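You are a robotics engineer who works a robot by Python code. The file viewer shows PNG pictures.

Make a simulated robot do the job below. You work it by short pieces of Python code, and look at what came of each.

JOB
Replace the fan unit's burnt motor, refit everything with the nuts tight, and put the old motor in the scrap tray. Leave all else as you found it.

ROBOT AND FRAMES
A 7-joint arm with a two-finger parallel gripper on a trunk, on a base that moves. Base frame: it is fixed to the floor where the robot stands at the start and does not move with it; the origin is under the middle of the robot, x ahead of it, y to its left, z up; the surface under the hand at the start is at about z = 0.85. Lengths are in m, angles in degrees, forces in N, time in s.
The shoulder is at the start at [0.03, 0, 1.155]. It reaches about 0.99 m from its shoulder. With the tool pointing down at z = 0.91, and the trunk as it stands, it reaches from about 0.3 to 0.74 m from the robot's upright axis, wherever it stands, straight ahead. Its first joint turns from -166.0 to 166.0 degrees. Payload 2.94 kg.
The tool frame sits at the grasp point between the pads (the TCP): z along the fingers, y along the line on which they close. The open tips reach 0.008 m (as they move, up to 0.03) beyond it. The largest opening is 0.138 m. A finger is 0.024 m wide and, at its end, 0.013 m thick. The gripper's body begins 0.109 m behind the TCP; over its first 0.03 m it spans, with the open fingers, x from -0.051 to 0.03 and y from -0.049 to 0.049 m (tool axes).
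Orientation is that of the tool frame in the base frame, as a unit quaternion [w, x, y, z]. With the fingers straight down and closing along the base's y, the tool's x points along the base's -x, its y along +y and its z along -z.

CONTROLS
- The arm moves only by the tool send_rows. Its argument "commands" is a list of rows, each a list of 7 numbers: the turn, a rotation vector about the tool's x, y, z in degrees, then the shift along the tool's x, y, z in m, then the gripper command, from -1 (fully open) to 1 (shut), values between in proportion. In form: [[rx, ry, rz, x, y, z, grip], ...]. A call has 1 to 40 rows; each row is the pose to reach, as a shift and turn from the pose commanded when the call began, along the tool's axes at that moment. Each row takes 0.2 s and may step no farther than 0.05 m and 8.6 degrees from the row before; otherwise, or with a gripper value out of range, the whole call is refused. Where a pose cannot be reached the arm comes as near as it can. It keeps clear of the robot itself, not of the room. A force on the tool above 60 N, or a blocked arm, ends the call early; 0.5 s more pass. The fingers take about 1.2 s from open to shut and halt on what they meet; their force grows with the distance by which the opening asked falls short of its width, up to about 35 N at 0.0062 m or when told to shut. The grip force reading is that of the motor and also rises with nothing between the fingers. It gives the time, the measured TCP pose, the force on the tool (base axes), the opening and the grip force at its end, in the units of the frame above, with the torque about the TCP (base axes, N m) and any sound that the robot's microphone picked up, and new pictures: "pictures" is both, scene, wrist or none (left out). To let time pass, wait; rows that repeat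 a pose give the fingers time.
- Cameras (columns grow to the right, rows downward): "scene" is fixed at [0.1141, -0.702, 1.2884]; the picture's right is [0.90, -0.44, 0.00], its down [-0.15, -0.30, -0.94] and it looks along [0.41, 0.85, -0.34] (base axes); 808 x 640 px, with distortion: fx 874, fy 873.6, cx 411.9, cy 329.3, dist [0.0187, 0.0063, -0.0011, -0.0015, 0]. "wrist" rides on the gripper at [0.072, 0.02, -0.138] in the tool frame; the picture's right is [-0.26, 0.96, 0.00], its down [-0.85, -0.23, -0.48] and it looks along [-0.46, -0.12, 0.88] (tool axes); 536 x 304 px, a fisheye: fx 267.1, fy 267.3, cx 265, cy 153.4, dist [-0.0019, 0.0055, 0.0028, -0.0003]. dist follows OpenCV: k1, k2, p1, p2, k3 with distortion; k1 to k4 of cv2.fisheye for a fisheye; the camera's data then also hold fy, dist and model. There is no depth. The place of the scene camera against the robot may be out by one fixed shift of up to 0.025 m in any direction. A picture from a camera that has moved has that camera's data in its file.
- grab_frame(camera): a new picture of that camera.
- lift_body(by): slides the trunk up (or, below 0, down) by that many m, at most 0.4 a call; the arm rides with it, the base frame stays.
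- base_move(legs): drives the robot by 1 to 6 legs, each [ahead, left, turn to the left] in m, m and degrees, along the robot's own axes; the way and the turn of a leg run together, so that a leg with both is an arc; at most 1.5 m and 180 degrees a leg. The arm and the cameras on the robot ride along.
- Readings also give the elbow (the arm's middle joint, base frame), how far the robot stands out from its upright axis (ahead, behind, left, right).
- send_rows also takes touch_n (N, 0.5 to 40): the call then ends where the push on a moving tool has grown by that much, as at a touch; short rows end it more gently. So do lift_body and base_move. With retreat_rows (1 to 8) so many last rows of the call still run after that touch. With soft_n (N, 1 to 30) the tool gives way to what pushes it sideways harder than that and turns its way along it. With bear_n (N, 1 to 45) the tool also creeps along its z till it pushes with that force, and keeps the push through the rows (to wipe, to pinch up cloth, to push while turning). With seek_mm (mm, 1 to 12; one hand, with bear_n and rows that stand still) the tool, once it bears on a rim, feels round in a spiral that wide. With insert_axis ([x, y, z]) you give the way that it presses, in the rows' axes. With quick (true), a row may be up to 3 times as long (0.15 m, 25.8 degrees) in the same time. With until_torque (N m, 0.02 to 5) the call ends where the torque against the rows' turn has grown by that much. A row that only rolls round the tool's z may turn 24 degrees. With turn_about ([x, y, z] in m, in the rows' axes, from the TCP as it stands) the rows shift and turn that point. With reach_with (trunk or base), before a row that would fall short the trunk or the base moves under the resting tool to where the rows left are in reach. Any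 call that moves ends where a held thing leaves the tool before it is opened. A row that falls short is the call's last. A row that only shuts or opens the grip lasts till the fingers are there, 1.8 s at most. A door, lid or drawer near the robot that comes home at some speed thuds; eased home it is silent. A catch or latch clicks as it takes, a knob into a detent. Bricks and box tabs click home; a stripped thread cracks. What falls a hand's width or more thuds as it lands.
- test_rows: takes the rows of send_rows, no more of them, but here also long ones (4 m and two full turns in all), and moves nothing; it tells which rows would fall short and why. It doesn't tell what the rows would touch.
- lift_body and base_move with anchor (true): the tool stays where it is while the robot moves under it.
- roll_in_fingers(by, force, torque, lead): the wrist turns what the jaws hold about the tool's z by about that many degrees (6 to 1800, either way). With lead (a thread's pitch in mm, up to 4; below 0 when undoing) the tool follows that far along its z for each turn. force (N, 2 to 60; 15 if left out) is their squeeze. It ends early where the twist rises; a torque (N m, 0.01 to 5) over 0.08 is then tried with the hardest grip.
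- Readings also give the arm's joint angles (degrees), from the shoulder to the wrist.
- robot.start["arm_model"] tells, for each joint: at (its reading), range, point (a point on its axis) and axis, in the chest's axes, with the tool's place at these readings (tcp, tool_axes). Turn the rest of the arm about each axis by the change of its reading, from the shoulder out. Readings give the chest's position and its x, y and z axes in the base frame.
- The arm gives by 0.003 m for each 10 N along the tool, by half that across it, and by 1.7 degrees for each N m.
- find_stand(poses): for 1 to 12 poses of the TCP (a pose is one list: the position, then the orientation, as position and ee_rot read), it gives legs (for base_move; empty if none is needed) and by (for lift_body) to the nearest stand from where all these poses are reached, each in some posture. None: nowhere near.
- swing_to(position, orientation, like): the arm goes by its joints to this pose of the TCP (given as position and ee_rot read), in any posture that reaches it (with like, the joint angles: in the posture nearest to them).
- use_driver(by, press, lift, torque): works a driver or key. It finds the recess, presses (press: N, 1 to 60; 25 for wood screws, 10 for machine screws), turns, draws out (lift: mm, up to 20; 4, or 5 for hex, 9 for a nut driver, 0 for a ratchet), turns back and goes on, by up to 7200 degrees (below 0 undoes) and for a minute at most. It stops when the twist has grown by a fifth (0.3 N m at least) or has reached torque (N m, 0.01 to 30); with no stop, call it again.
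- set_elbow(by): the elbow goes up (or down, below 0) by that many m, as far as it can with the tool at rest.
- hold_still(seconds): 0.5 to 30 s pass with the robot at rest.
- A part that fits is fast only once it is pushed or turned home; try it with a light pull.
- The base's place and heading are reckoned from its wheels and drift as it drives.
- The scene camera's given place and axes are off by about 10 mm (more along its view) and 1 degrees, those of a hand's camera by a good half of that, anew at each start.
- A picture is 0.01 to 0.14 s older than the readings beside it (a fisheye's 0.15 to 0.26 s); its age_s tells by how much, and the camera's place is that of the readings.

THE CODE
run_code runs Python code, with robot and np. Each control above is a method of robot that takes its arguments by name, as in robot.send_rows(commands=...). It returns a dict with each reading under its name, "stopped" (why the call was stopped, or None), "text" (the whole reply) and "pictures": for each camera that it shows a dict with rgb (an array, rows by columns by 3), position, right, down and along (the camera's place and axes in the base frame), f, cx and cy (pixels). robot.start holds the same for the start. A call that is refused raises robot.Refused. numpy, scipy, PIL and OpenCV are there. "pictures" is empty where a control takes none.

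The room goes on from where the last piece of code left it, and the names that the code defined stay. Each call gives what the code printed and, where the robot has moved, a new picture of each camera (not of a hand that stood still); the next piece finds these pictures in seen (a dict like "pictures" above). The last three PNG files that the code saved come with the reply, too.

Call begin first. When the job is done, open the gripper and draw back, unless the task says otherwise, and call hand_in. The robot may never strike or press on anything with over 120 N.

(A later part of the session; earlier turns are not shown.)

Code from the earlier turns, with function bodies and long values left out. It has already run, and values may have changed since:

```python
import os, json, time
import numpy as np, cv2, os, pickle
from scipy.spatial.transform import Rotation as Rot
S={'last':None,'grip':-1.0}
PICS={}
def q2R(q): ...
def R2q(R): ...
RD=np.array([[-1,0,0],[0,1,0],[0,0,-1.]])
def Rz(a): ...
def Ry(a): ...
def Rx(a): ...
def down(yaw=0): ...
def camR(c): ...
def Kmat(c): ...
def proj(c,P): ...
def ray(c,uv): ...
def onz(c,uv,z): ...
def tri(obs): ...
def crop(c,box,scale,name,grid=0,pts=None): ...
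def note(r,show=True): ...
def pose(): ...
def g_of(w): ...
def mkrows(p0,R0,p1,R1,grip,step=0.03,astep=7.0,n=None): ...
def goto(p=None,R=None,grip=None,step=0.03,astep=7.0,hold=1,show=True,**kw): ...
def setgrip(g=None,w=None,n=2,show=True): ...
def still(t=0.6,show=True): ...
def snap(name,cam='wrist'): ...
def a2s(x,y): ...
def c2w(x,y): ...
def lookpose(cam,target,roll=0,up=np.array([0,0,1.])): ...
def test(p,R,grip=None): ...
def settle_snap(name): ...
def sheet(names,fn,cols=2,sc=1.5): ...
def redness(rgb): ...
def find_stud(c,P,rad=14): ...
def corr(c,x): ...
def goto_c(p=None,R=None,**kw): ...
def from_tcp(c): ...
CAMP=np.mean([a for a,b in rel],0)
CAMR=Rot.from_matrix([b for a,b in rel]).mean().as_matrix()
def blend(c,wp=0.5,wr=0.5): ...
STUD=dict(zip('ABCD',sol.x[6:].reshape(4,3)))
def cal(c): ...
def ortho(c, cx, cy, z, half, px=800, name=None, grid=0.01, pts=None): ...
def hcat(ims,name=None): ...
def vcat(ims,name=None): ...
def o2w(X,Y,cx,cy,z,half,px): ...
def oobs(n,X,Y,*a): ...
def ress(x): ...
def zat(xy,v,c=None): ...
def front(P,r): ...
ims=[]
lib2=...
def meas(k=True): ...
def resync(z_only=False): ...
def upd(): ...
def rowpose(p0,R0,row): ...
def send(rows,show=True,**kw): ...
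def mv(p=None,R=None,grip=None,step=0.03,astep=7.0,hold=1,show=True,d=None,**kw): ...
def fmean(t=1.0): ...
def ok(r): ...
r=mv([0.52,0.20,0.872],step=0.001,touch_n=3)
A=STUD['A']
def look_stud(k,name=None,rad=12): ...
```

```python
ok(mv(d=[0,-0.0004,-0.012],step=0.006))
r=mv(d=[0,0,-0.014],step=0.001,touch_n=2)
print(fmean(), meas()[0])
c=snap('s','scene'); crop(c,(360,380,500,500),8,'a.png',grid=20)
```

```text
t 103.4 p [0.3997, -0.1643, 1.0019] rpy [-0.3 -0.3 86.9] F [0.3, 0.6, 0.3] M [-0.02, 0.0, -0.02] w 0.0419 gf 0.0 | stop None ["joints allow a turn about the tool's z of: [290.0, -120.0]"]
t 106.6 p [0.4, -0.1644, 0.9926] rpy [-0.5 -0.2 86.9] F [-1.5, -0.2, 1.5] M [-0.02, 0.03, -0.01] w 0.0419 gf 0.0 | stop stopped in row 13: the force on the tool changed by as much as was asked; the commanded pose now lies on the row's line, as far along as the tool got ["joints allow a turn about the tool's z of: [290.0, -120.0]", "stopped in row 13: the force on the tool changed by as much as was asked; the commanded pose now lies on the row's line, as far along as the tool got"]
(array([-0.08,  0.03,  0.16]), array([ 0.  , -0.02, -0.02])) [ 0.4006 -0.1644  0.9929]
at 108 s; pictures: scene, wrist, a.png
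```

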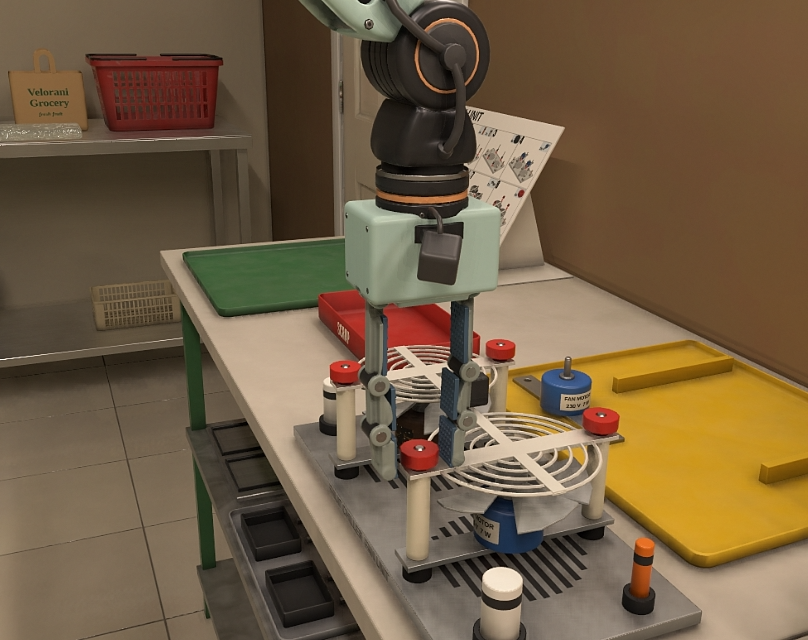

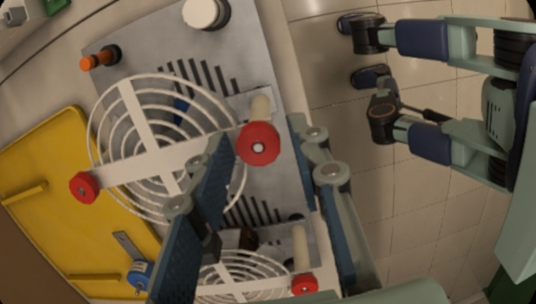

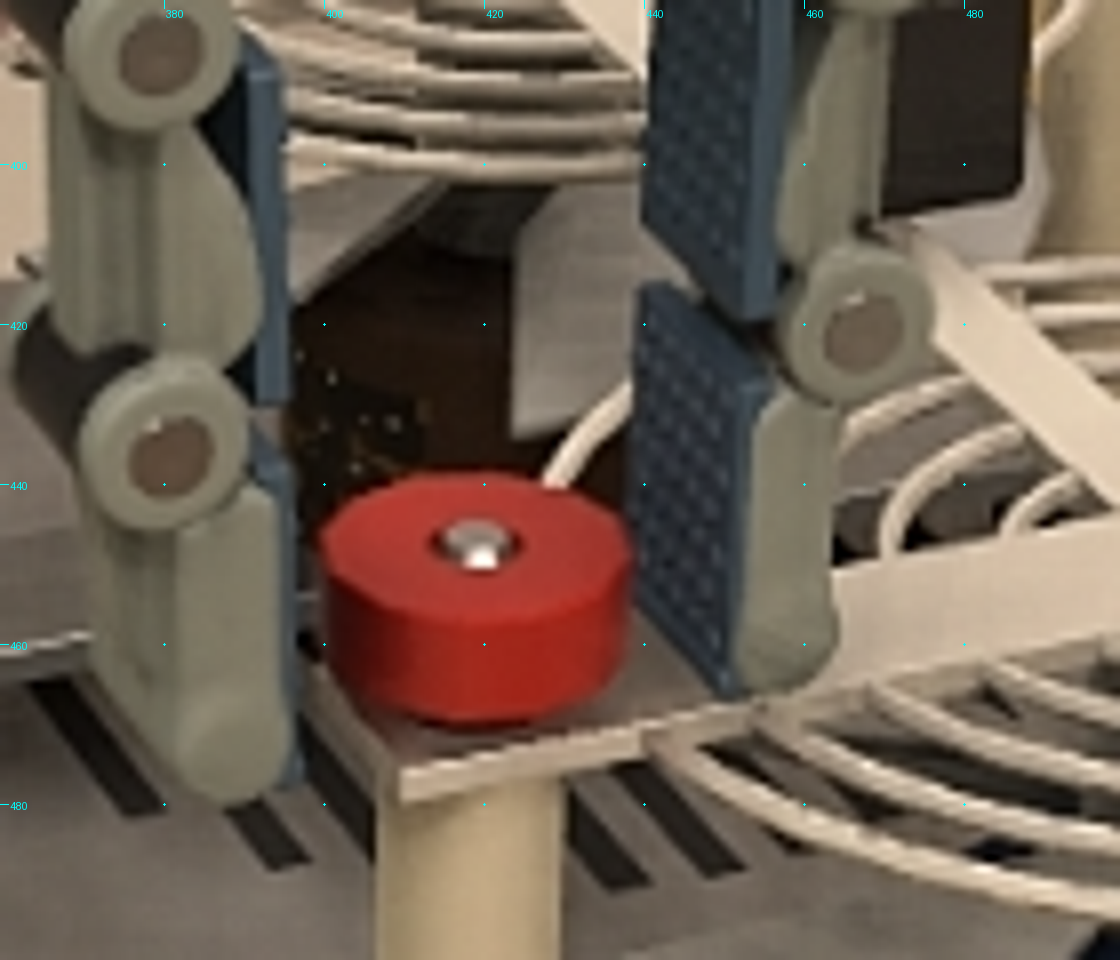

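```python
S['cp'],S['cR']=meas(); S['n']=2
ok(mv([A[0],A[1]-0.0003,0.9952],down(87))); print(upd())
setgrip(g=1.0,n=3); print(fmean())
snap('a2','scene'); snap('a2w')
for i in range(8):
    r=send([[0,0,-1.5,0,0,0,1.0]]*2,show=False); f,m=fmean(0.5)
    print(i,f,m,S['last']['gripper_width'],np.round(Rot.from_matrix(pose()[1]@RD.T).as_euler('xyz',degrees=True),1))
c=snap('a3','scene'); hcat([crop(PICS[n],(370,400,480,490),7,None) for n in ('a2','a3')],'a.png')
```

```text
t 108.0 p [0.4, -0.1648, 0.9948] rpy [-0.1  0.2 87.2] F [0.2, -0.1, -0.2] M [-0.03, 0.02, -0.02] w 0.0419 gf 0.0 | stop None ["joints allow a turn about the tool's z of: [290.0, -120.0]"]
(array([-0.0514,  0.2941, -0.6434]), array([-0.2609, -0.1061,  0.2955]))
t 109.7 p [0.4012, -0.1643, 0.9935] rpy [ 0.1  0.1 87.3] F [3.9, -0.6, -0.3] M [-0.05, 0.02, 0.04] w 0.0301 gf 35.0 | stop None ['mean force: [2.48, -0.12, 0.25]', "joints allow a turn about the tool's z of: [290.0, -120.0]"]
(array([ 3.13, -0.17,  0.04]), array([0.02, 0.02, 0.02]))
0 [1.49 2.23 0.14] [-0.01  0.03 -0.03] 0.0301 [ 0.1 -0.1 88.5]
1 [1.25 2.26 0.1 ] [ 0.02 -0.01 -0.04] 0.0301 [ 0.1 -0.1 90. ]
2 [ 3.69  1.02 -0.22] [-0.01  0.05 -0.01] 0.0301 [ 0.1 -0.2 91.5]
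3 [ 3.51  0.8  -0.53] [ 0.03 -0.01 -0.07] 0.0301 [-0.  -0.2 92.9]
4 [3.74 1.07 0.19] [ 0.01  0.02 -0.05] 0.0301 [ 0.1 -0.2 94.5]
5 [1.87 2.69 0.14] [-0.01  0.02 -0.05] 0.0301 [ 0.1 -0.3 96. ]
6 [3.17 1.18 0.09] [ 0.03 -0.01 -0.09] 0.0301 [ 0.2 -0.3 97.5]
7 [3.85 0.81 0.12] [ 0.02  0.02 -0.01] 0.0301 [ 0.1 -0.2 99. ]
at 119 s; pictures: scene, wrist, a.png
```

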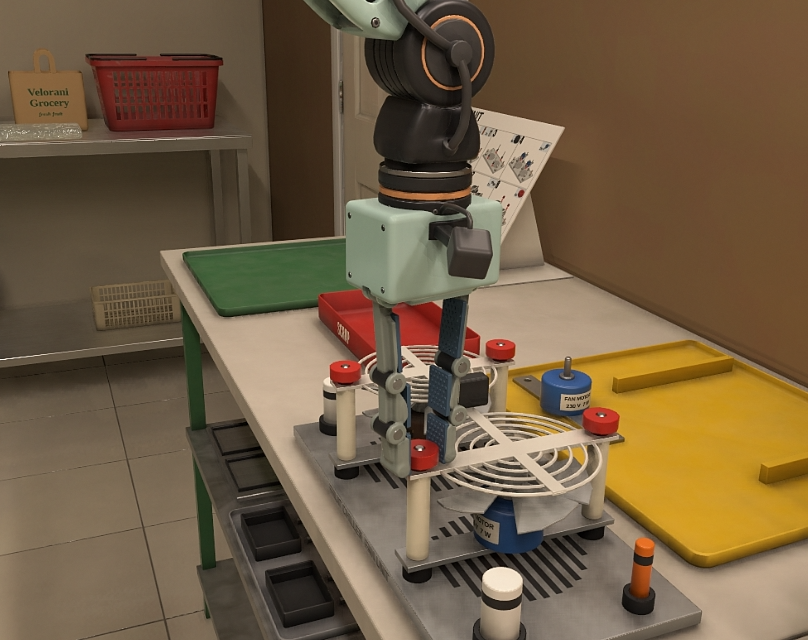

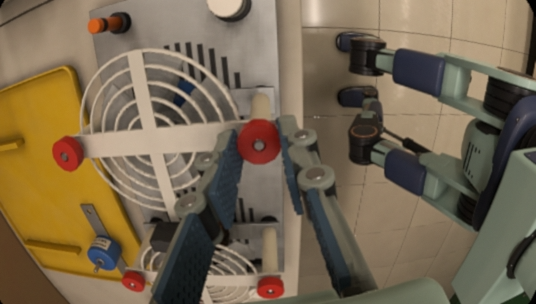

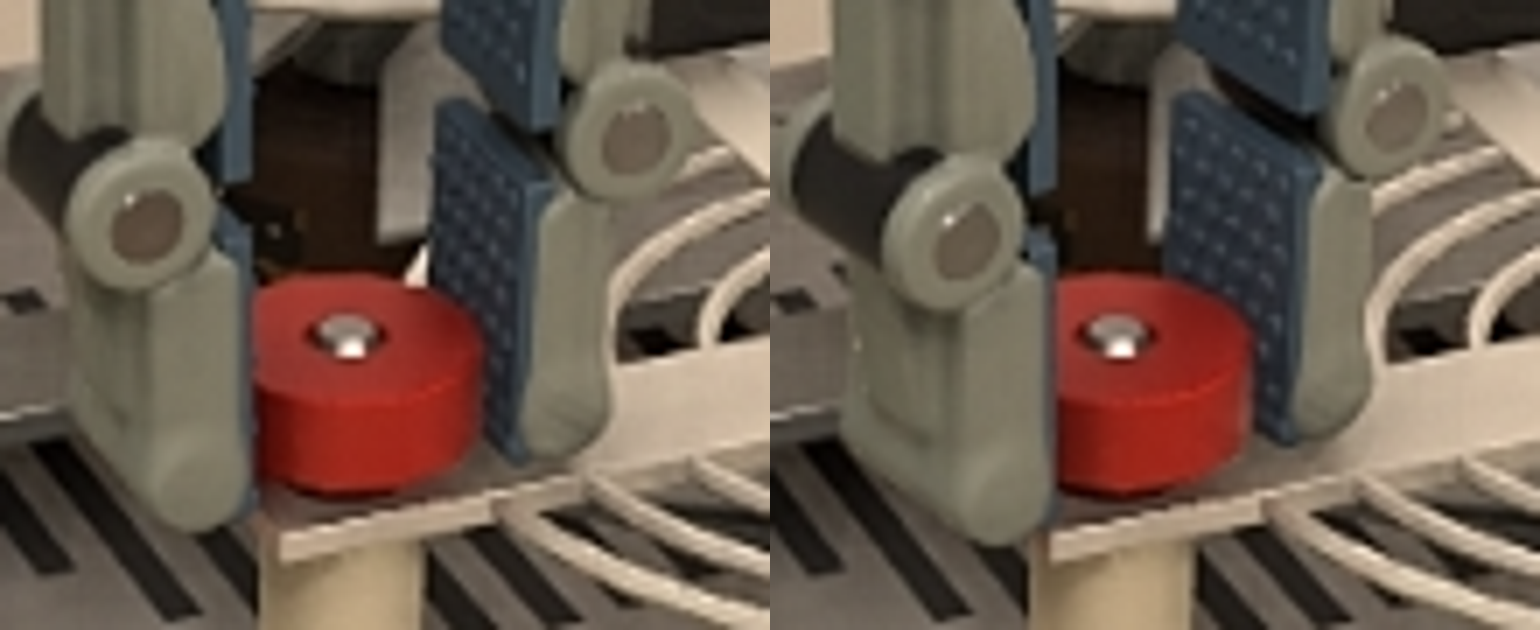

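```python
ok(mv(d=[0.0004,0.0002,0],hold=2)); print(fmean())
r=robot.roll_in_fingers(by=-360,lead=-1.5,force=20); note(r); print(r['text'])
c=snap('a4','scene'); hcat([crop(PICS[n],(370,400,480,490),7,None,grid=10) for n in ('a3','a4')],'a.png')
```

```text
t 119.4 p [0.401, -0.1644, 0.9935] rpy [ 0.2 -0.3 99.1] F [3.4, 1.8, -0.2] M [0.02, 0.06, -0.01] w 0.0301 gf 34.9 | stop None ['mean force: [4.19, 1.61, -0.08]', "joints allow a turn about the tool's z of: [300.0, -100.0]"]
(array([ 3.49,  1.27, -0.19]), array([ 0.  ,  0.03, -0.03]))
t 148.5 p [0.4, -0.1656, 0.995] rpy [ 0.2 -0.  99.8] F [0.2, -0.4, 0.3] M [-0.03, 0.0, 0.0] w 0.0441 gf 0.0 | stop None ['mean force: [0.01, -0.1, 0.06]', 'fingers rolled: -360.0', 'strokes: 3']
time_s: 148.5
position: [0.4, -0.1656, 0.995]
ee_rot: [0.001, 0.765, -0.644, -0.001]
ft_force: [0.2, -0.4, 0.3]
mean force: [0.01, -0.1, 0.06]
moment: [-0.03, 0.0, 0.0]
gripper_width: 0.0441
gripper_force: 0.0
joint angles: [59.5, 20.9, 41.3, 118.5, -18.9, 47.3, -106.9]
elbow: [0.1265, -0.1197, 1.4835]
trunk travel left (down, up): [-0.375, 0.079]
robot x, y, heading: [0.0012, -0.0005, 0.0]
stands out: [0.453, 0.283, 0.283, 0.283]
chest position: [0.0005, 0.0002, 1.1547]
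chest axes: [[1.0, 0.0, 0.0], [0.0, 1.0, 0.0], [0.0, 0.0, 1.0]]
fingers rolled: -360.0
strokes: 3
at 149 s; pictures: scene, wrist, a.png
```

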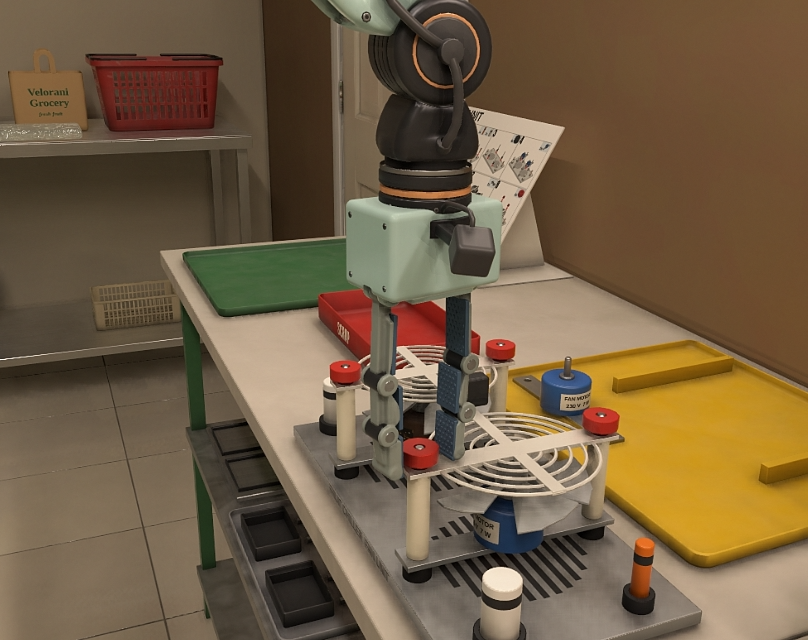

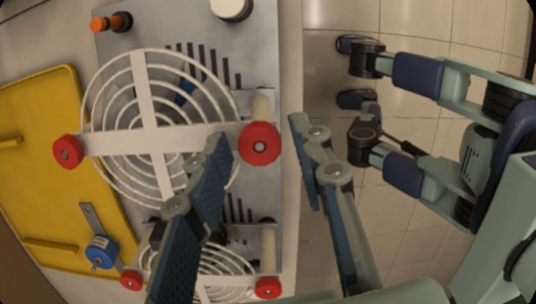

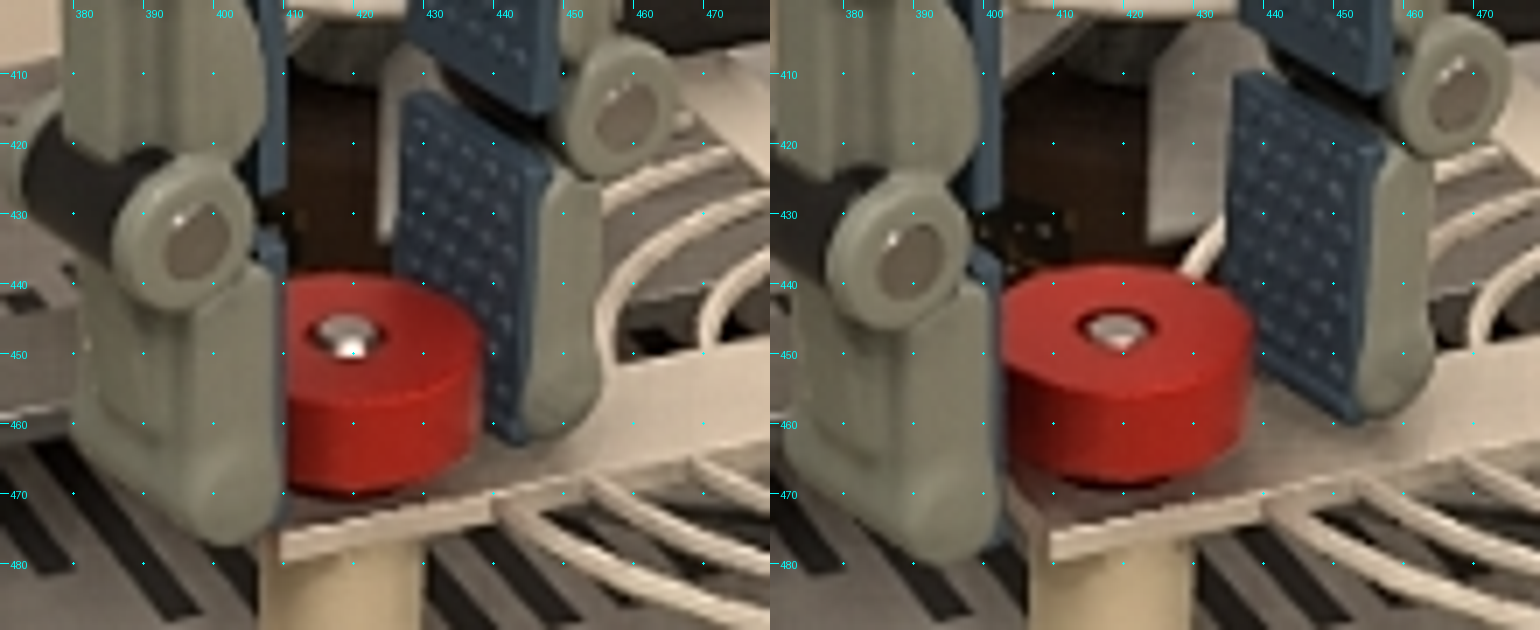

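```python
r=robot.roll_in_fingers(by=-1800,lead=-1.25,force=20); note(r)
c=snap('a5','scene'); hcat([crop(PICS[n],(370,400,480,490),7,None,grid=10) for n in ('a4','a5')],'a.png')
```

```text
t 216.5 p [0.4012, -0.1652, 0.9983] rpy [  0.2  -0.1 179.9] F [0.0, -0.7, -0.6] M [0.02, 0.0, -0.03] w 0.0441 gf 0.1 | stop None ['mean force: [-0.07, -0.31, -0.01]', 'fingers rolled: -980.0', 'strokes: 6']
at 217 s; pictures: scene, wrist, a.png
```

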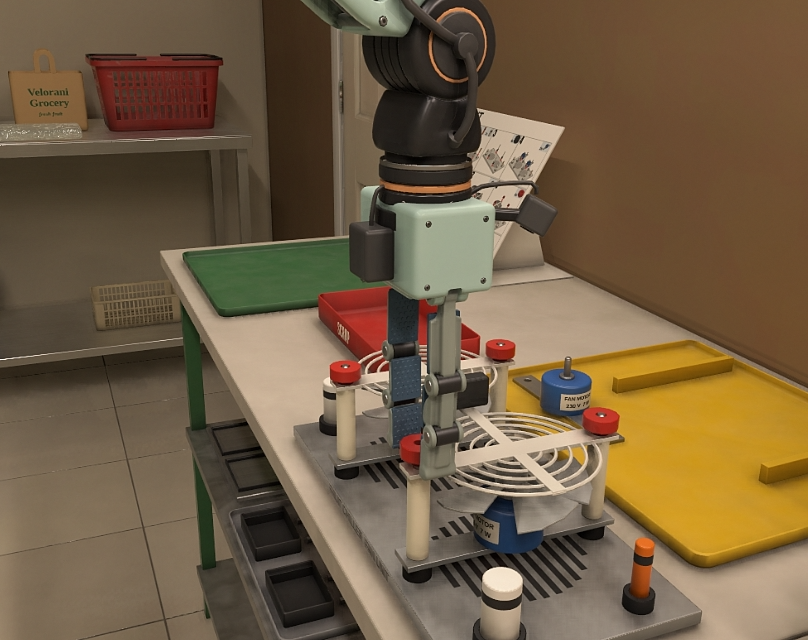

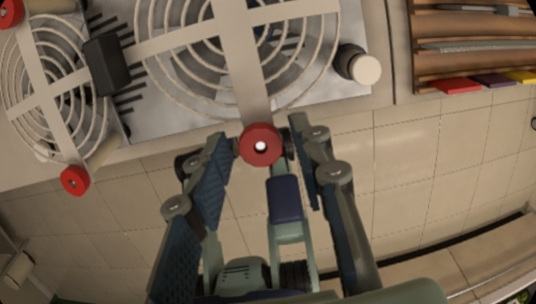

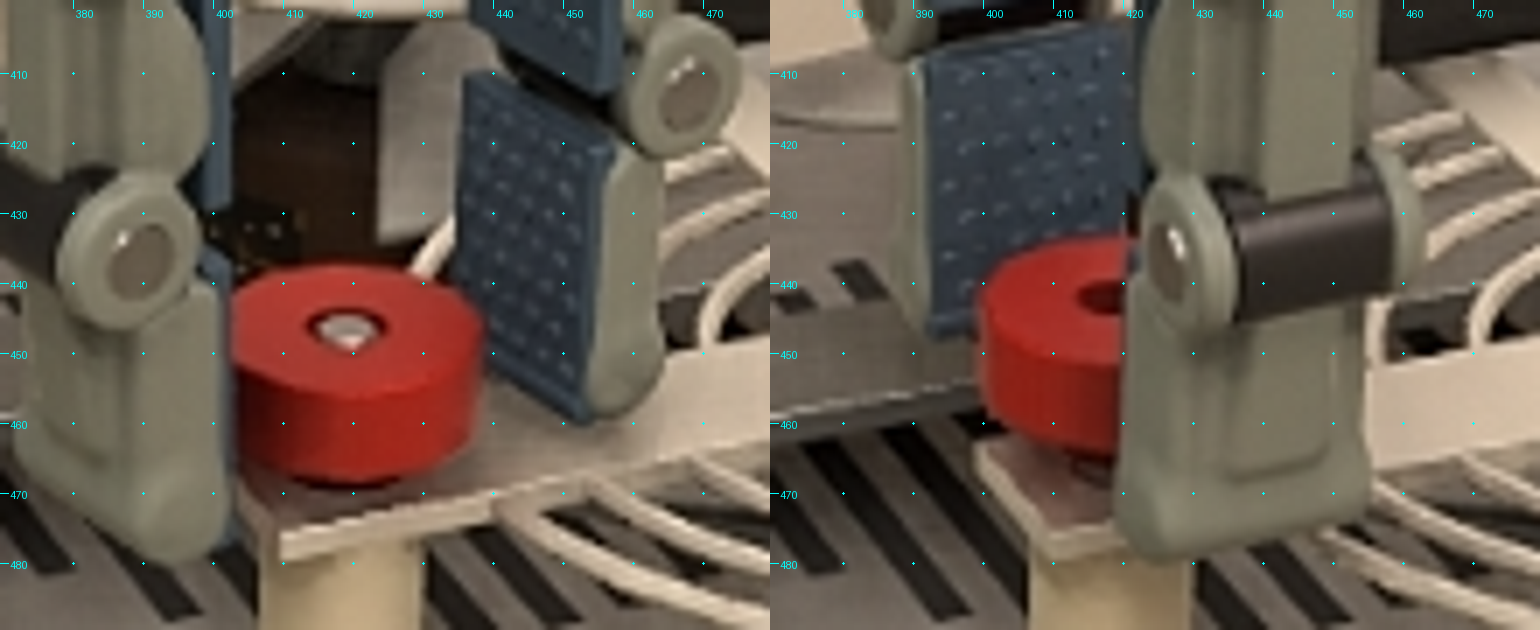

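```python
t0=time.time()
r=robot.roll_in_fingers(by=-1800,lead=-1.25,force=20); note(r); print(time.time()-t0)
c=snap('a6','scene'); hcat([crop(PICS[n],(370,400,480,490),7,None,grid=10) for n in ('a5','a6')],'a.png')
```

```text
t 232.2 p [0.3998, -0.1663, 1.0041] rpy [  0.   0. 180.] F [0.1, -0.1, -0.4] M [0.01, 0.01, 0.01] w 0.03 gf 34.6 | stop it has come off its thread and is still held ['fingers rolled: -180.0', 'strokes: 2', 'stopped: it has come off its thread and is still held']
26.324660062789917
at 232 s; pictures: scene, wrist, a.png
```

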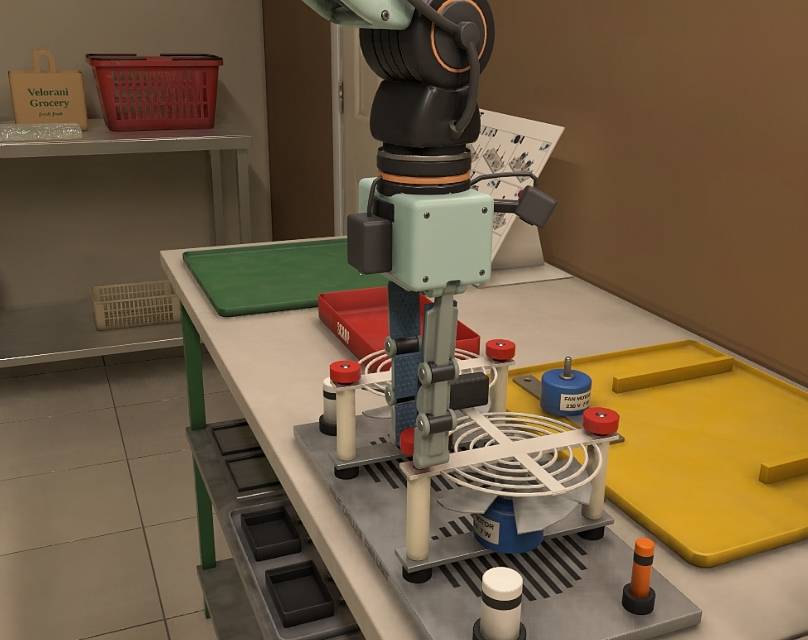

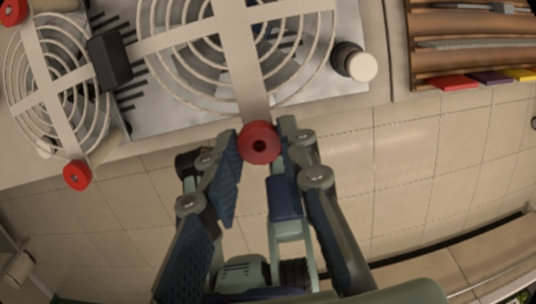

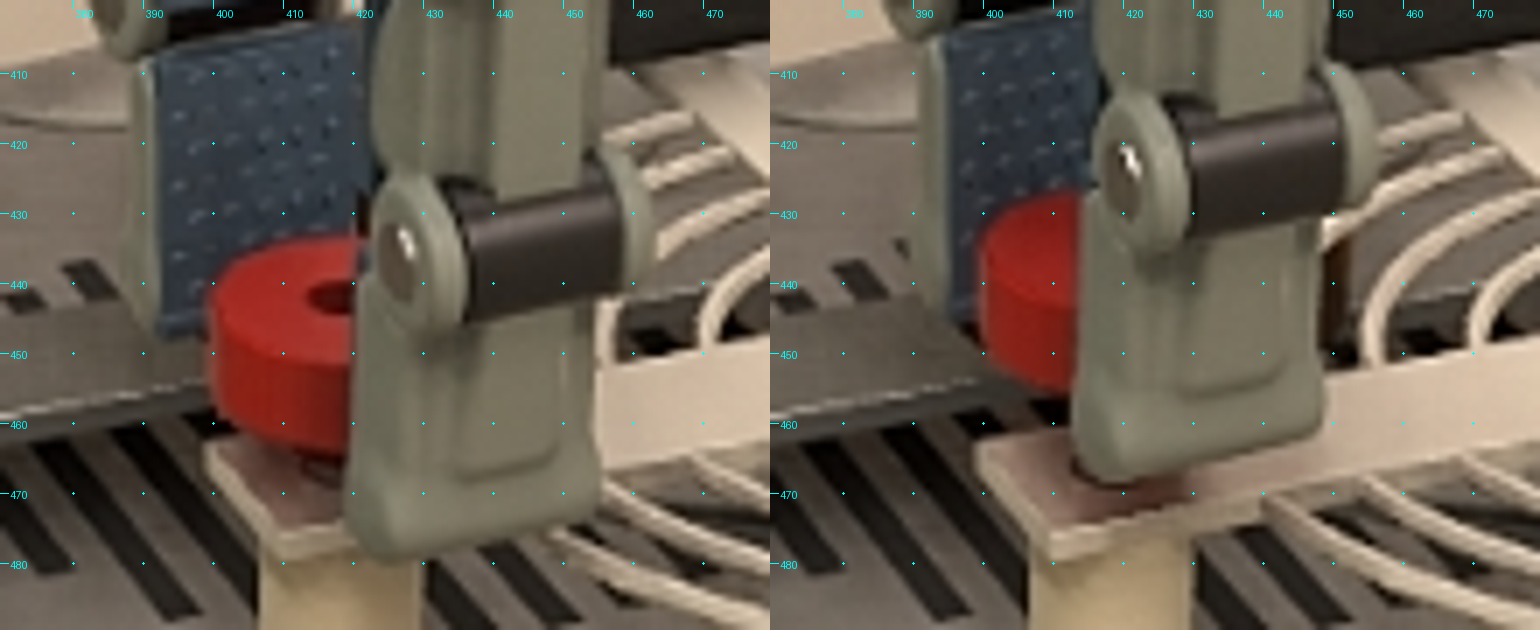

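```python
S['grip']=1.0; resync(); print(S['cp'])
r=mv(d=[0,0,0.012],step=0.003); print(fmean())
ok(mv(d=[0,0,0.04],step=0.01)); print(upd())
ok(mv([A[0],A[1],1.06],down(70))); print(upd())
c=snap('a7','scene'); w=snap('a7w')
hcat([crop(c,(370,350,480,490),6,None,grid=10),crop(w,(200,70,330,190),7,None,grid=10)],'a.png')
```

```text
[ 0.3996 -0.1652  1.0044]
t 234.1 p [0.3999, -0.1664, 1.0158] rpy [  0.   0. 180.] F [0.4, -0.1, -0.5] M [0.02, -0.02, 0.0] w 0.03 gf 35.4 | stop None ["joints allow a turn about the tool's z of: [360.0, -20.0]"]
(array([ 0.08, -0.16, -0.18]), array([ 0.04, -0.01,  0.02]))
t 236.5 p [0.3984, -0.1658, 1.0564] rpy [  0.   0. 180.] F [-0.3, 0.1, -0.5] M [0.01, 0.02, -0.03] w 0.03 gf 35.3 | stop None ["joints allow a turn about the tool's z of: [360.0, -30.0]"]
(array([-1.2115, -0.3409,  0.3002]), array([ 0.0021, -0.0005,  0.0361]))
t 240.6 p [0.4007, -0.1637, 1.0594] rpy [ 0.1  0.1 70. ] F [-0.1, -0.2, 0.3] M [0.02, 0.01, 0.01] w 0.03 gf 34.5 | stop None ["joints allow a turn about the tool's z of: [260.0, -140.0]"]
(array([ 0.7949, -0.3389, -0.3152]), array([-0.1312,  0.0932,  0.2583]))
at 241 s; pictures: scene, wrist, a.png
```

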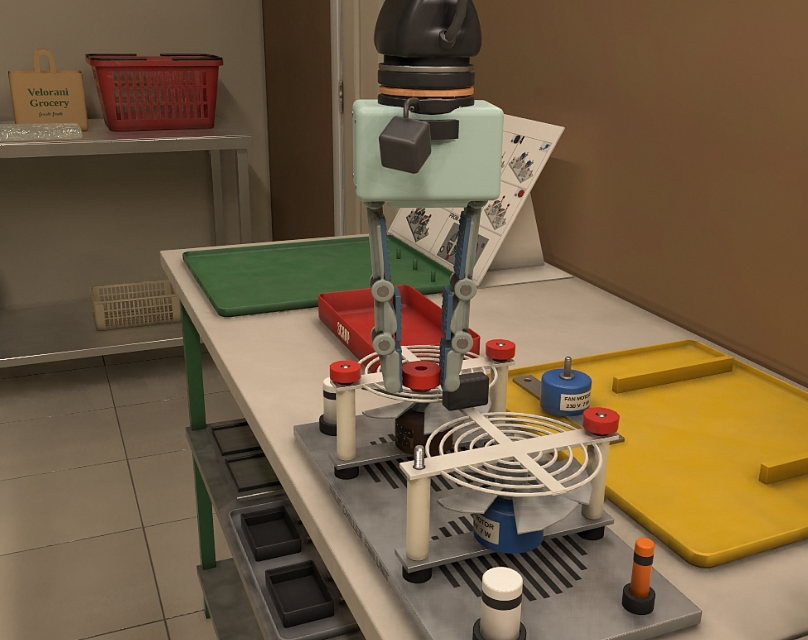

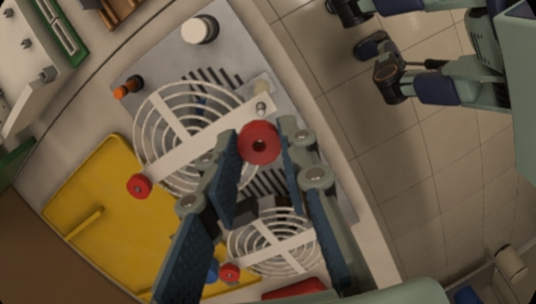

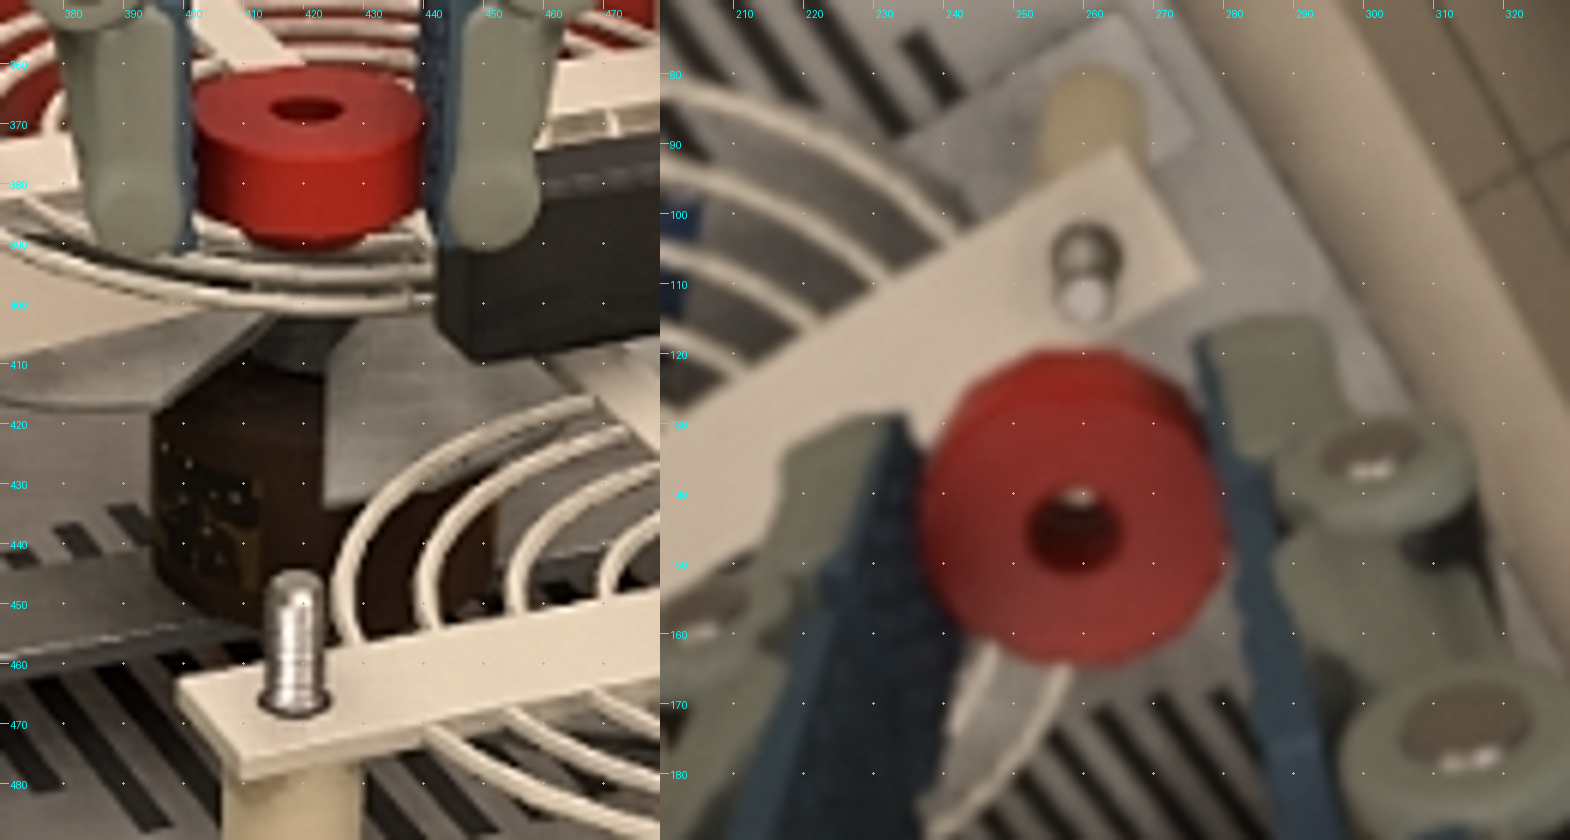

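```python
NUTPOS={'A':np.array([0.485,0.18]),'B':np.array([0.523,0.18]),'C':np.array([0.561,0.18]),'D':np.array([0.599,0.18])}
LOG={}
def touchdown(dz,tn=3,step=0.001):
    p=S['cp'].copy(); R=S['cR'].copy()
    r=mv(d=[0,0,-dz],step=step,touch_n=tn,hold=0,show=False)
    hit=bool(r['stopped'])
    f,m=fmean(0.6); pm,Rm=meas()
    if hit: S['cp']=np.array([p[0],p[1],pm[2]]); S['cR']=R; S['n']=3; S['lost']=False
    print('touch' if hit else 'NO TOUCH',pm,'F',f,'M',m)
    return hit,pm
def put_nut(k):
    x,y=NUTPOS[k]
    ok(mv([x,y,1.06],down(0),show=False)); upd()
    ok(mv([x,y,0.894],down(0),step=0.025,show=False)); upd()
    ok(mv([x,y,0.892],down(0),show=False))
    hit,pm=touchdown(0.018,3)
    assert hit
    LOG['put'+k]=pm; snap('put'+k)
    setgrip(w=0.042)
    ok(mv([x,y,0.93],down(0),step=0.012,show=False)); still(0.5,False); snap('lay'+k)
put_nut('A')
hcat([crop(PICS[n],(180,60,340,200),5,None,grid=10) for n in ('putA','layA')],'a.png')
```

```text
t 250.7 p [0.4852, 0.1808, 0.8822] rpy [0. 0. 0.] F [-0.1, 0.1, -0.2] M [-0.01, 0.02, 0.01] w 0.03 gf 34.9 | stop stopped in row 14: the force on the tool changed by as much as was asked; the commanded pose now lies on the row's line, as far along as the tool got ["joints allow a turn about the tool's z of: [200.0, -240.0]", "stopped in row 14: the force on the tool changed by as much as was asked; the commanded pose now lies on the row's line, as far along as the tool got"]
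touch [0.4849 0.1801 0.8814] F [-0.31 -0.03  0.04] M [ 0.   -0.02  0.  ]
t 252.3 p [0.4853, 0.1808, 0.8822] rpy [0. 0. 0.] F [0.1, -0.2, -0.1] M [-0.02, 0.01, -0.02] w 0.0423 gf 0.0 | stop None ['mean force: [-0.11, -0.16, -0.1]', "joints allow a turn about the tool's z of: [200.0, -240.0]"]
at 254 s; pictures: scene, wrist, a.png
```

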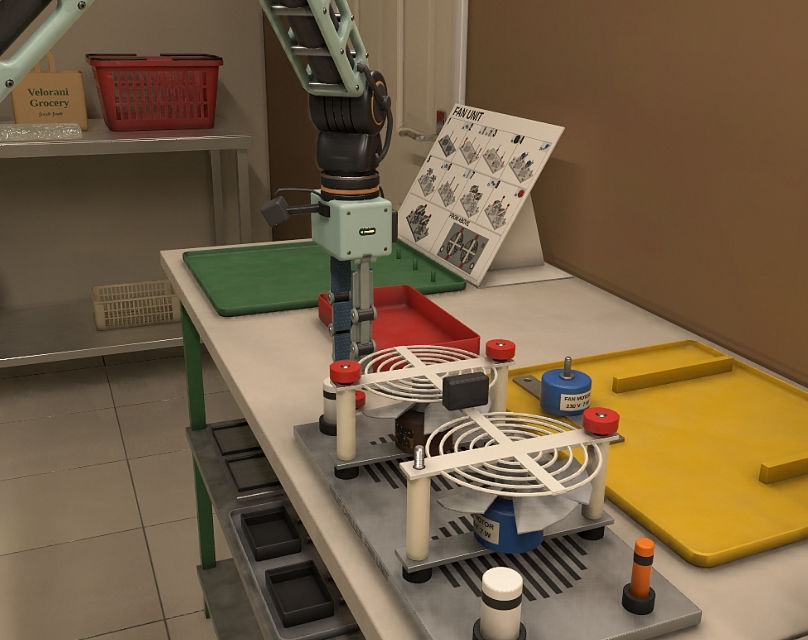

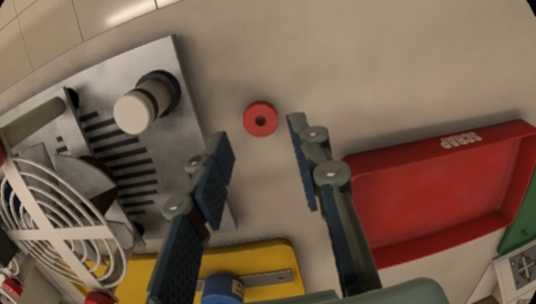

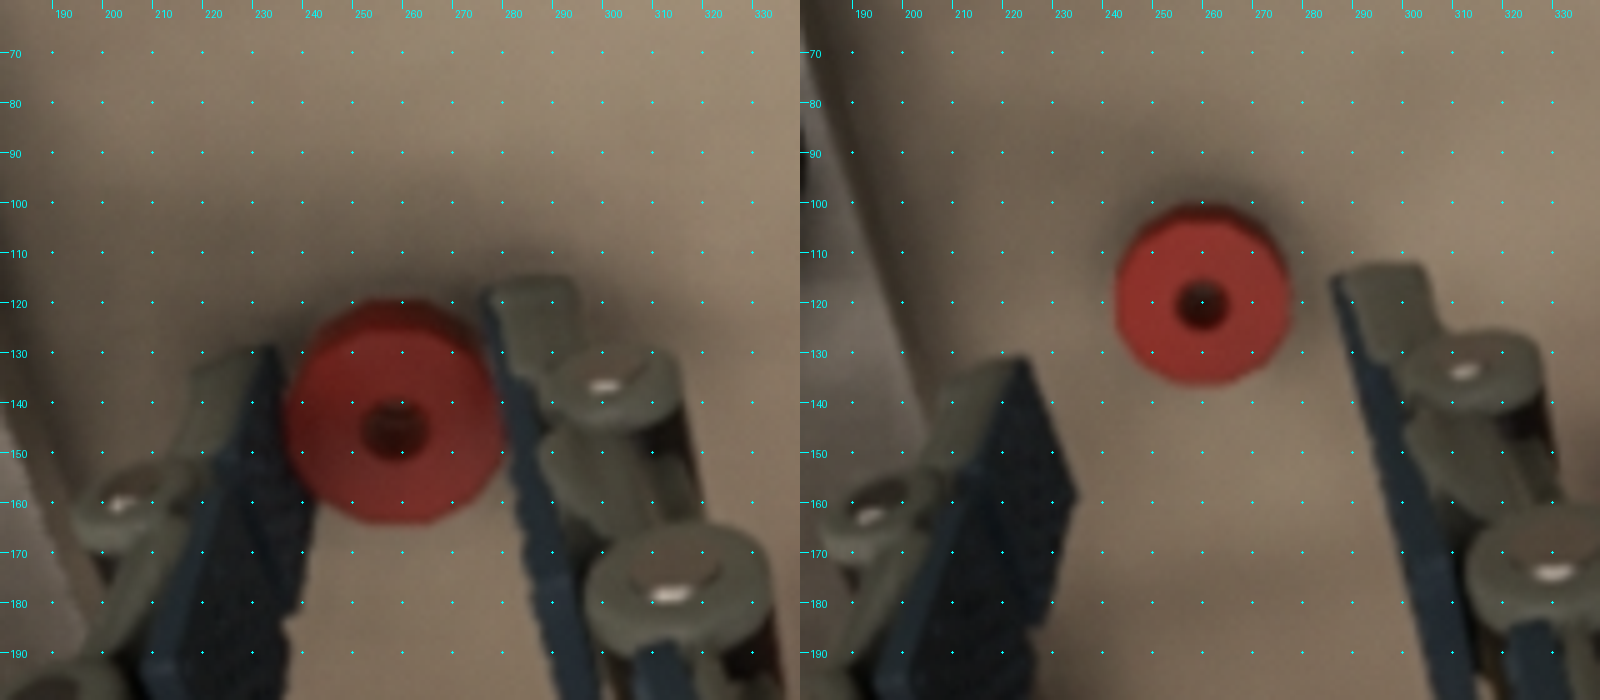

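```python
def undo_nut(k,yaw=0):
    P=STUD[k]; p=S['cp']
    ok(mv([p[0],p[1],1.06],down(0),grip=g_of(0.042),show=False))
    ok(mv([P[0],P[1],1.06],down(yaw),show=False)); upd()
    ok(mv([P[0],P[1],1.015],down(yaw),step=0.015,show=False)); upd(); e=look_stud(k,'pre'+k)
    assert e is not None and np.linalg.norm(e)<0.003
    t=S['cp']+0.6*e; t[2]=0.9950
    ok(mv(t,down(yaw),step=0.004,touch_n=4,show=False)); print(upd())
    setgrip(g=1.0,n=3); print(fmean()); LOG['grip'+k]=meas()[0]
    ms=[]
    for i in range(5):
        r=send([[0,0,-1.5,0,0,0,1.0]]*1,show=False); ms.append(r['moment'][2])
    print('torques',ms)
    tot=0
    for i in range(4):
        r=robot.roll_in_fingers(by=-1800,lead=-1.25,force=20); note(r)
        if r['stopped']: break
    assert 'come off' in str(r['stopped'])
    S['grip']=1.0; resync(); LOG['off'+k]=S['cp'].copy(); snap('off'+k)
    ok(mv(d=[0,0,0.014],step=0.003,show=False)); print(fmean())
    ok(mv([P[0],P[1],1.06],step=0.012,show=False)); upd()
    snap('up'+k); snap('ups'+k,'scene')
undo_nut('B')
```

```text
stud seen at [ 0.5628 -0.173   0.9774] tool axis at [ 0.5638 -0.1739  0.9774] stud-axis mm [-1.01  0.98] in tool [ 1.01  0.98 37.02]
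(array([0.4721, 0.3999, 0.3907]), array([-0.0622,  0.0249,  0.0472]))
t 264.7 p [0.5629, -0.1744, 0.996] rpy [-0.1  0.   0. ] F [-0.3, -0.9, 0.9] M [-0.02, 0.0, 0.0] w 0.0302 gf 34.9 | stop None ['mean force: [0.2, -1.06, 0.15]', "joints allow a turn about the tool's z of: [230.0, -190.0]"]
(array([ 0.06, -1.39, -0.08]), array([-0.02, -0.01, -0.02]))
torques [-0.13, -0.14, -0.11, -0.16, -0.16]
t 338.2 p [0.5638, -0.1736, 0.9989] rpy [  0.7   0.3 167.4] F [0.2, -0.2, -0.4] M [0.0, 0.0, -0.01] w 0.0448 gf 0.0 | stop None ['mean force: [-0.1, 0.11, 0.01]', 'fingers rolled: -1060.0', 'strokes: 7']
t 378.1 p [0.5644, -0.1739, 1.0064] rpy [  0.1   0.6 167.3] F [-0.1, -0.1, -0.6] M [0.0, -0.03, -0.05] w 0.0302 gf 35.1 | stop it has come off its thread and is still held ['fingers rolled: -540.0', 'strokes: 4', 'stopped: it has come off its thread and is still held']
(array([-0.2 , -0.05, -0.03]), array([-0.03,  0.  , -0.01]))
at 383 s; pictures: scene, wrist
```

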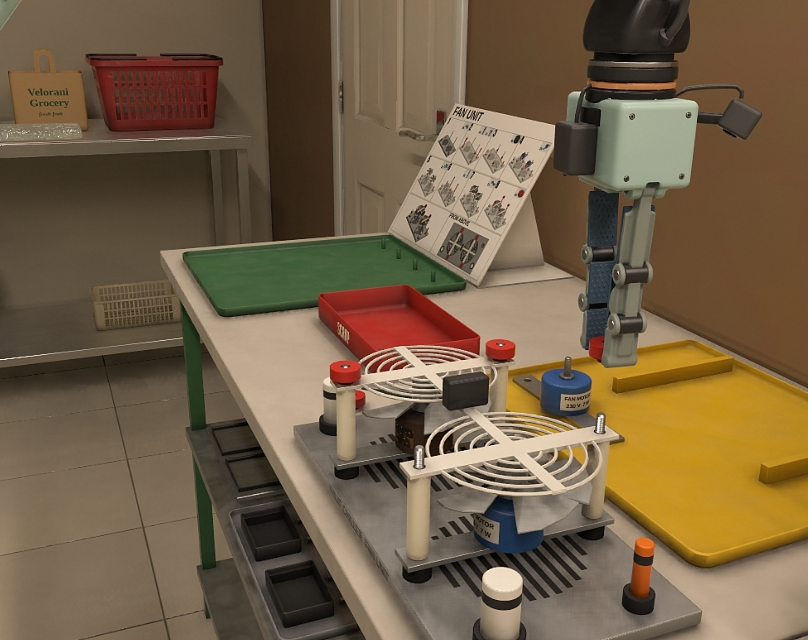

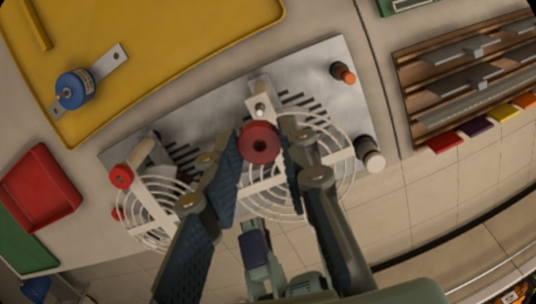

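```python
def yaw_now(): return Rot.from_matrix(S['cR']@RD.T).as_euler('xyz',degrees=True)[2]
def unwind():
    j7=S['last']['joint angles'][6]; y=yaw_now()
    print('yaw',y,'j7',j7)
    if abs(y)>120: ok(mv(None,down(90 if j7<0 else -90),show=False))
unwind(); put_nut('B'); undo_nut('C')
```

```text
yaw 167.29405451807798 j7 -168.8
t 394.8 p [0.5233, 0.1808, 0.8823] rpy [ 0.1  0.1 -0.3] F [0.9, 0.6, -0.3] M [0.01, 0.0, 0.0] w 0.0302 gf 34.7 | stop stopped in row 13: the force on the tool changed by as much as was asked; the commanded pose now lies on the row's line, as far along as the tool got ["joints allow a turn about the tool's z of: [190.0, -240.0]", "stopped in row 13: the force on the tool changed by as much as was asked; the commanded pose now lies on the row's line, as far along as the tool got"]
touch [0.5233 0.1798 0.8832] F [ 0.05 -0.03  0.5 ] M [ 0.    0.03 -0.01]
t 396.2 p [0.5233, 0.1809, 0.8823] rpy [0.1 0.1 0.2] F [-0.1, -1.2, 0.0] M [-0.01, 0.0, -0.01] w 0.042 gf 0.0 | stop None ['mean force: [0.43, 0.07, 0.02]', "joints allow a turn about the tool's z of: [190.0, -240.0]"]
stud seen at [0.4092 0.0107 0.9779] tool axis at [0.4095 0.0106 0.9779] stud-axis mm [-0.22  0.08] in tool [ 0.22  0.09 37.74]
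(array([ 1.5572, -0.3537,  0.1784]), array([0.1149, 0.1374, 0.1549]))
t 407.1 p [0.4106, 0.0105, 0.9954] rpy [0.1 0.1 0.2] F [-0.9, -0.8, 0.0] M [-0.04, 0.02, 0.0] w 0.0302 gf 34.6 | stop None ['mean force: [0.05, -0.27, -0.12]', "joints allow a turn about the tool's z of: [180.0, -230.0]"]
(array([-0.09, -0.31,  0.  ]), array([ 0.04, -0.03, -0.02]))
torques [-0.12, -0.1, -0.08, -0.08, -0.1]
t 481.8 p [0.409, 0.0103, 0.998] rpy [  -0.6   -0.1 -151.5] F [0.7, -0.1, 0.5] M [-0.02, 0.0, 0.01] w 0.0449 gf 0.0 | stop None ['mean force: [0.09, 0.12, -0.23]', 'fingers rolled: -1100.0', 'strokes: 7']
t 509.2 p [0.4085, 0.0102, 1.0043] rpy [  -0.3   -0.4 -151.4] F [0.1, 0.3, -0.3] M [0.0, 0.02, -0.03] w 0.0298 gf 34.8 | stop it has come off its thread and is still held ['fingers rolled: -360.0', 'strokes: 3', 'stopped: it has come off its thread and is still held']
(array([-0.3 , -0.43, -0.05]), array([ 0.02, -0.02,  0.03]))
at 514 s; pictures: scene, wrist
```

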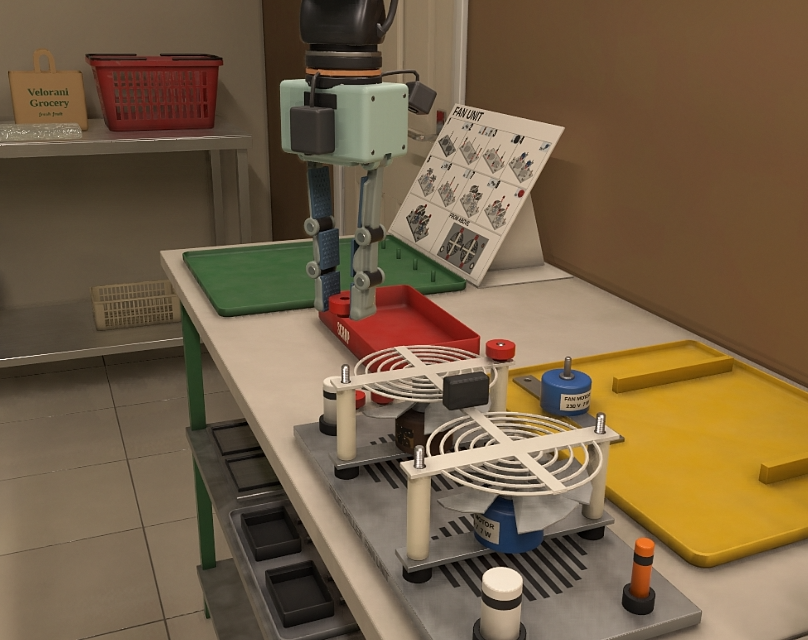

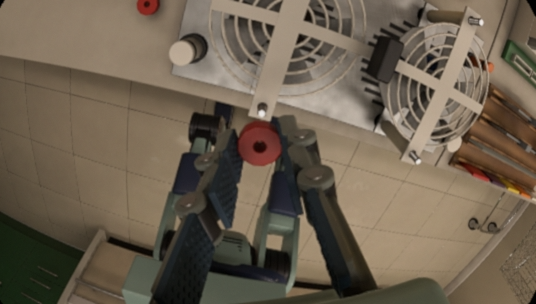

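```python
unwind(); put_nut('C'); undo_nut('D')
```

```text
yaw -151.4117289422026 j7 -162.7
t 527.8 p [0.5611, 0.1798, 0.8818] rpy [-0.1 -0.1  0.1] F [-1.0, -0.9, 0.3] M [0.0, -0.04, 0.07] w 0.0298 gf 35.0 | stop stopped in row 14: the force on the tool changed by as much as was asked; the commanded pose now lies on the row's line, as far along as the tool got ["joints allow a turn about the tool's z of: [190.0, -230.0]", "stopped in row 14: the force on the tool changed by as much as was asked; the commanded pose now lies on the row's line, as far along as the tool got"]
touch [0.5609 0.1797 0.882 ] F [-0.04 -0.26  0.31] M [-0.02  0.02  0.02]
t 529.2 p [0.5612, 0.1799, 0.8818] rpy [-0.1 -0.1  0.1] F [0.1, -0.7, -0.1] M [0.04, -0.06, 0.01] w 0.0416 gf 0.1 | stop None ['mean force: [0.08, 0.21, 0.35]', "joints allow a turn about the tool's z of: [190.0, -230.0]"]
stud seen at [0.5729 0.0023 0.9772] tool axis at [0.5741 0.0013 0.9772] stud-axis mm [-1.13  1.05] in tool [ 1.13  1.05 37.54]
(array([-0.3511, -0.6802,  0.6944]), array([-0.1682, -0.0609,  0.1425]))
t 540.4 p [0.5722, 0.002, 0.9962] rpy [0.1 0.2 0.2] F [-0.5, 0.5, -0.2] M [0.09, -0.04, 0.07] w 0.0299 gf 35.3 | stop None ['mean force: [-0.03, 0.04, 0.32]', "joints allow a turn about the tool's z of: [210.0, -210.0]"]
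(array([-0.29,  0.32, -0.02]), array([ 0.07, -0.01,  0.01]))
torques [-0.09, -0.07, -0.11, -0.1, -0.09]
t 614.9 p [0.5734, 0.0031, 0.9992] rpy [   0.3    0.3 -161.9] F [0.9, -0.2, 0.1] M [-0.04, 0.0, 0.01] w 0.0443 gf 0.0 | stop None ['mean force: [0.2, -0.01, 0.02]', 'fingers rolled: -1090.0', 'strokes: 7']
t 642.5 p [0.5742, 0.002, 1.0057] rpy [  -0.1    0.4 -171.7] F [0.1, -1.0, -0.8] M [-0.01, -0.04, -0.01] w 0.0303 gf 34.6 | stop it has come off its thread and is still held ['fingers rolled: -350.0', 'strokes: 3', 'stopped: it has come off its thread and is still held']
(array([ 0.02,  0.02, -0.09]), array([-0.03,  0.02,  0.  ]))
at 647 s; pictures: scene, wrist
```

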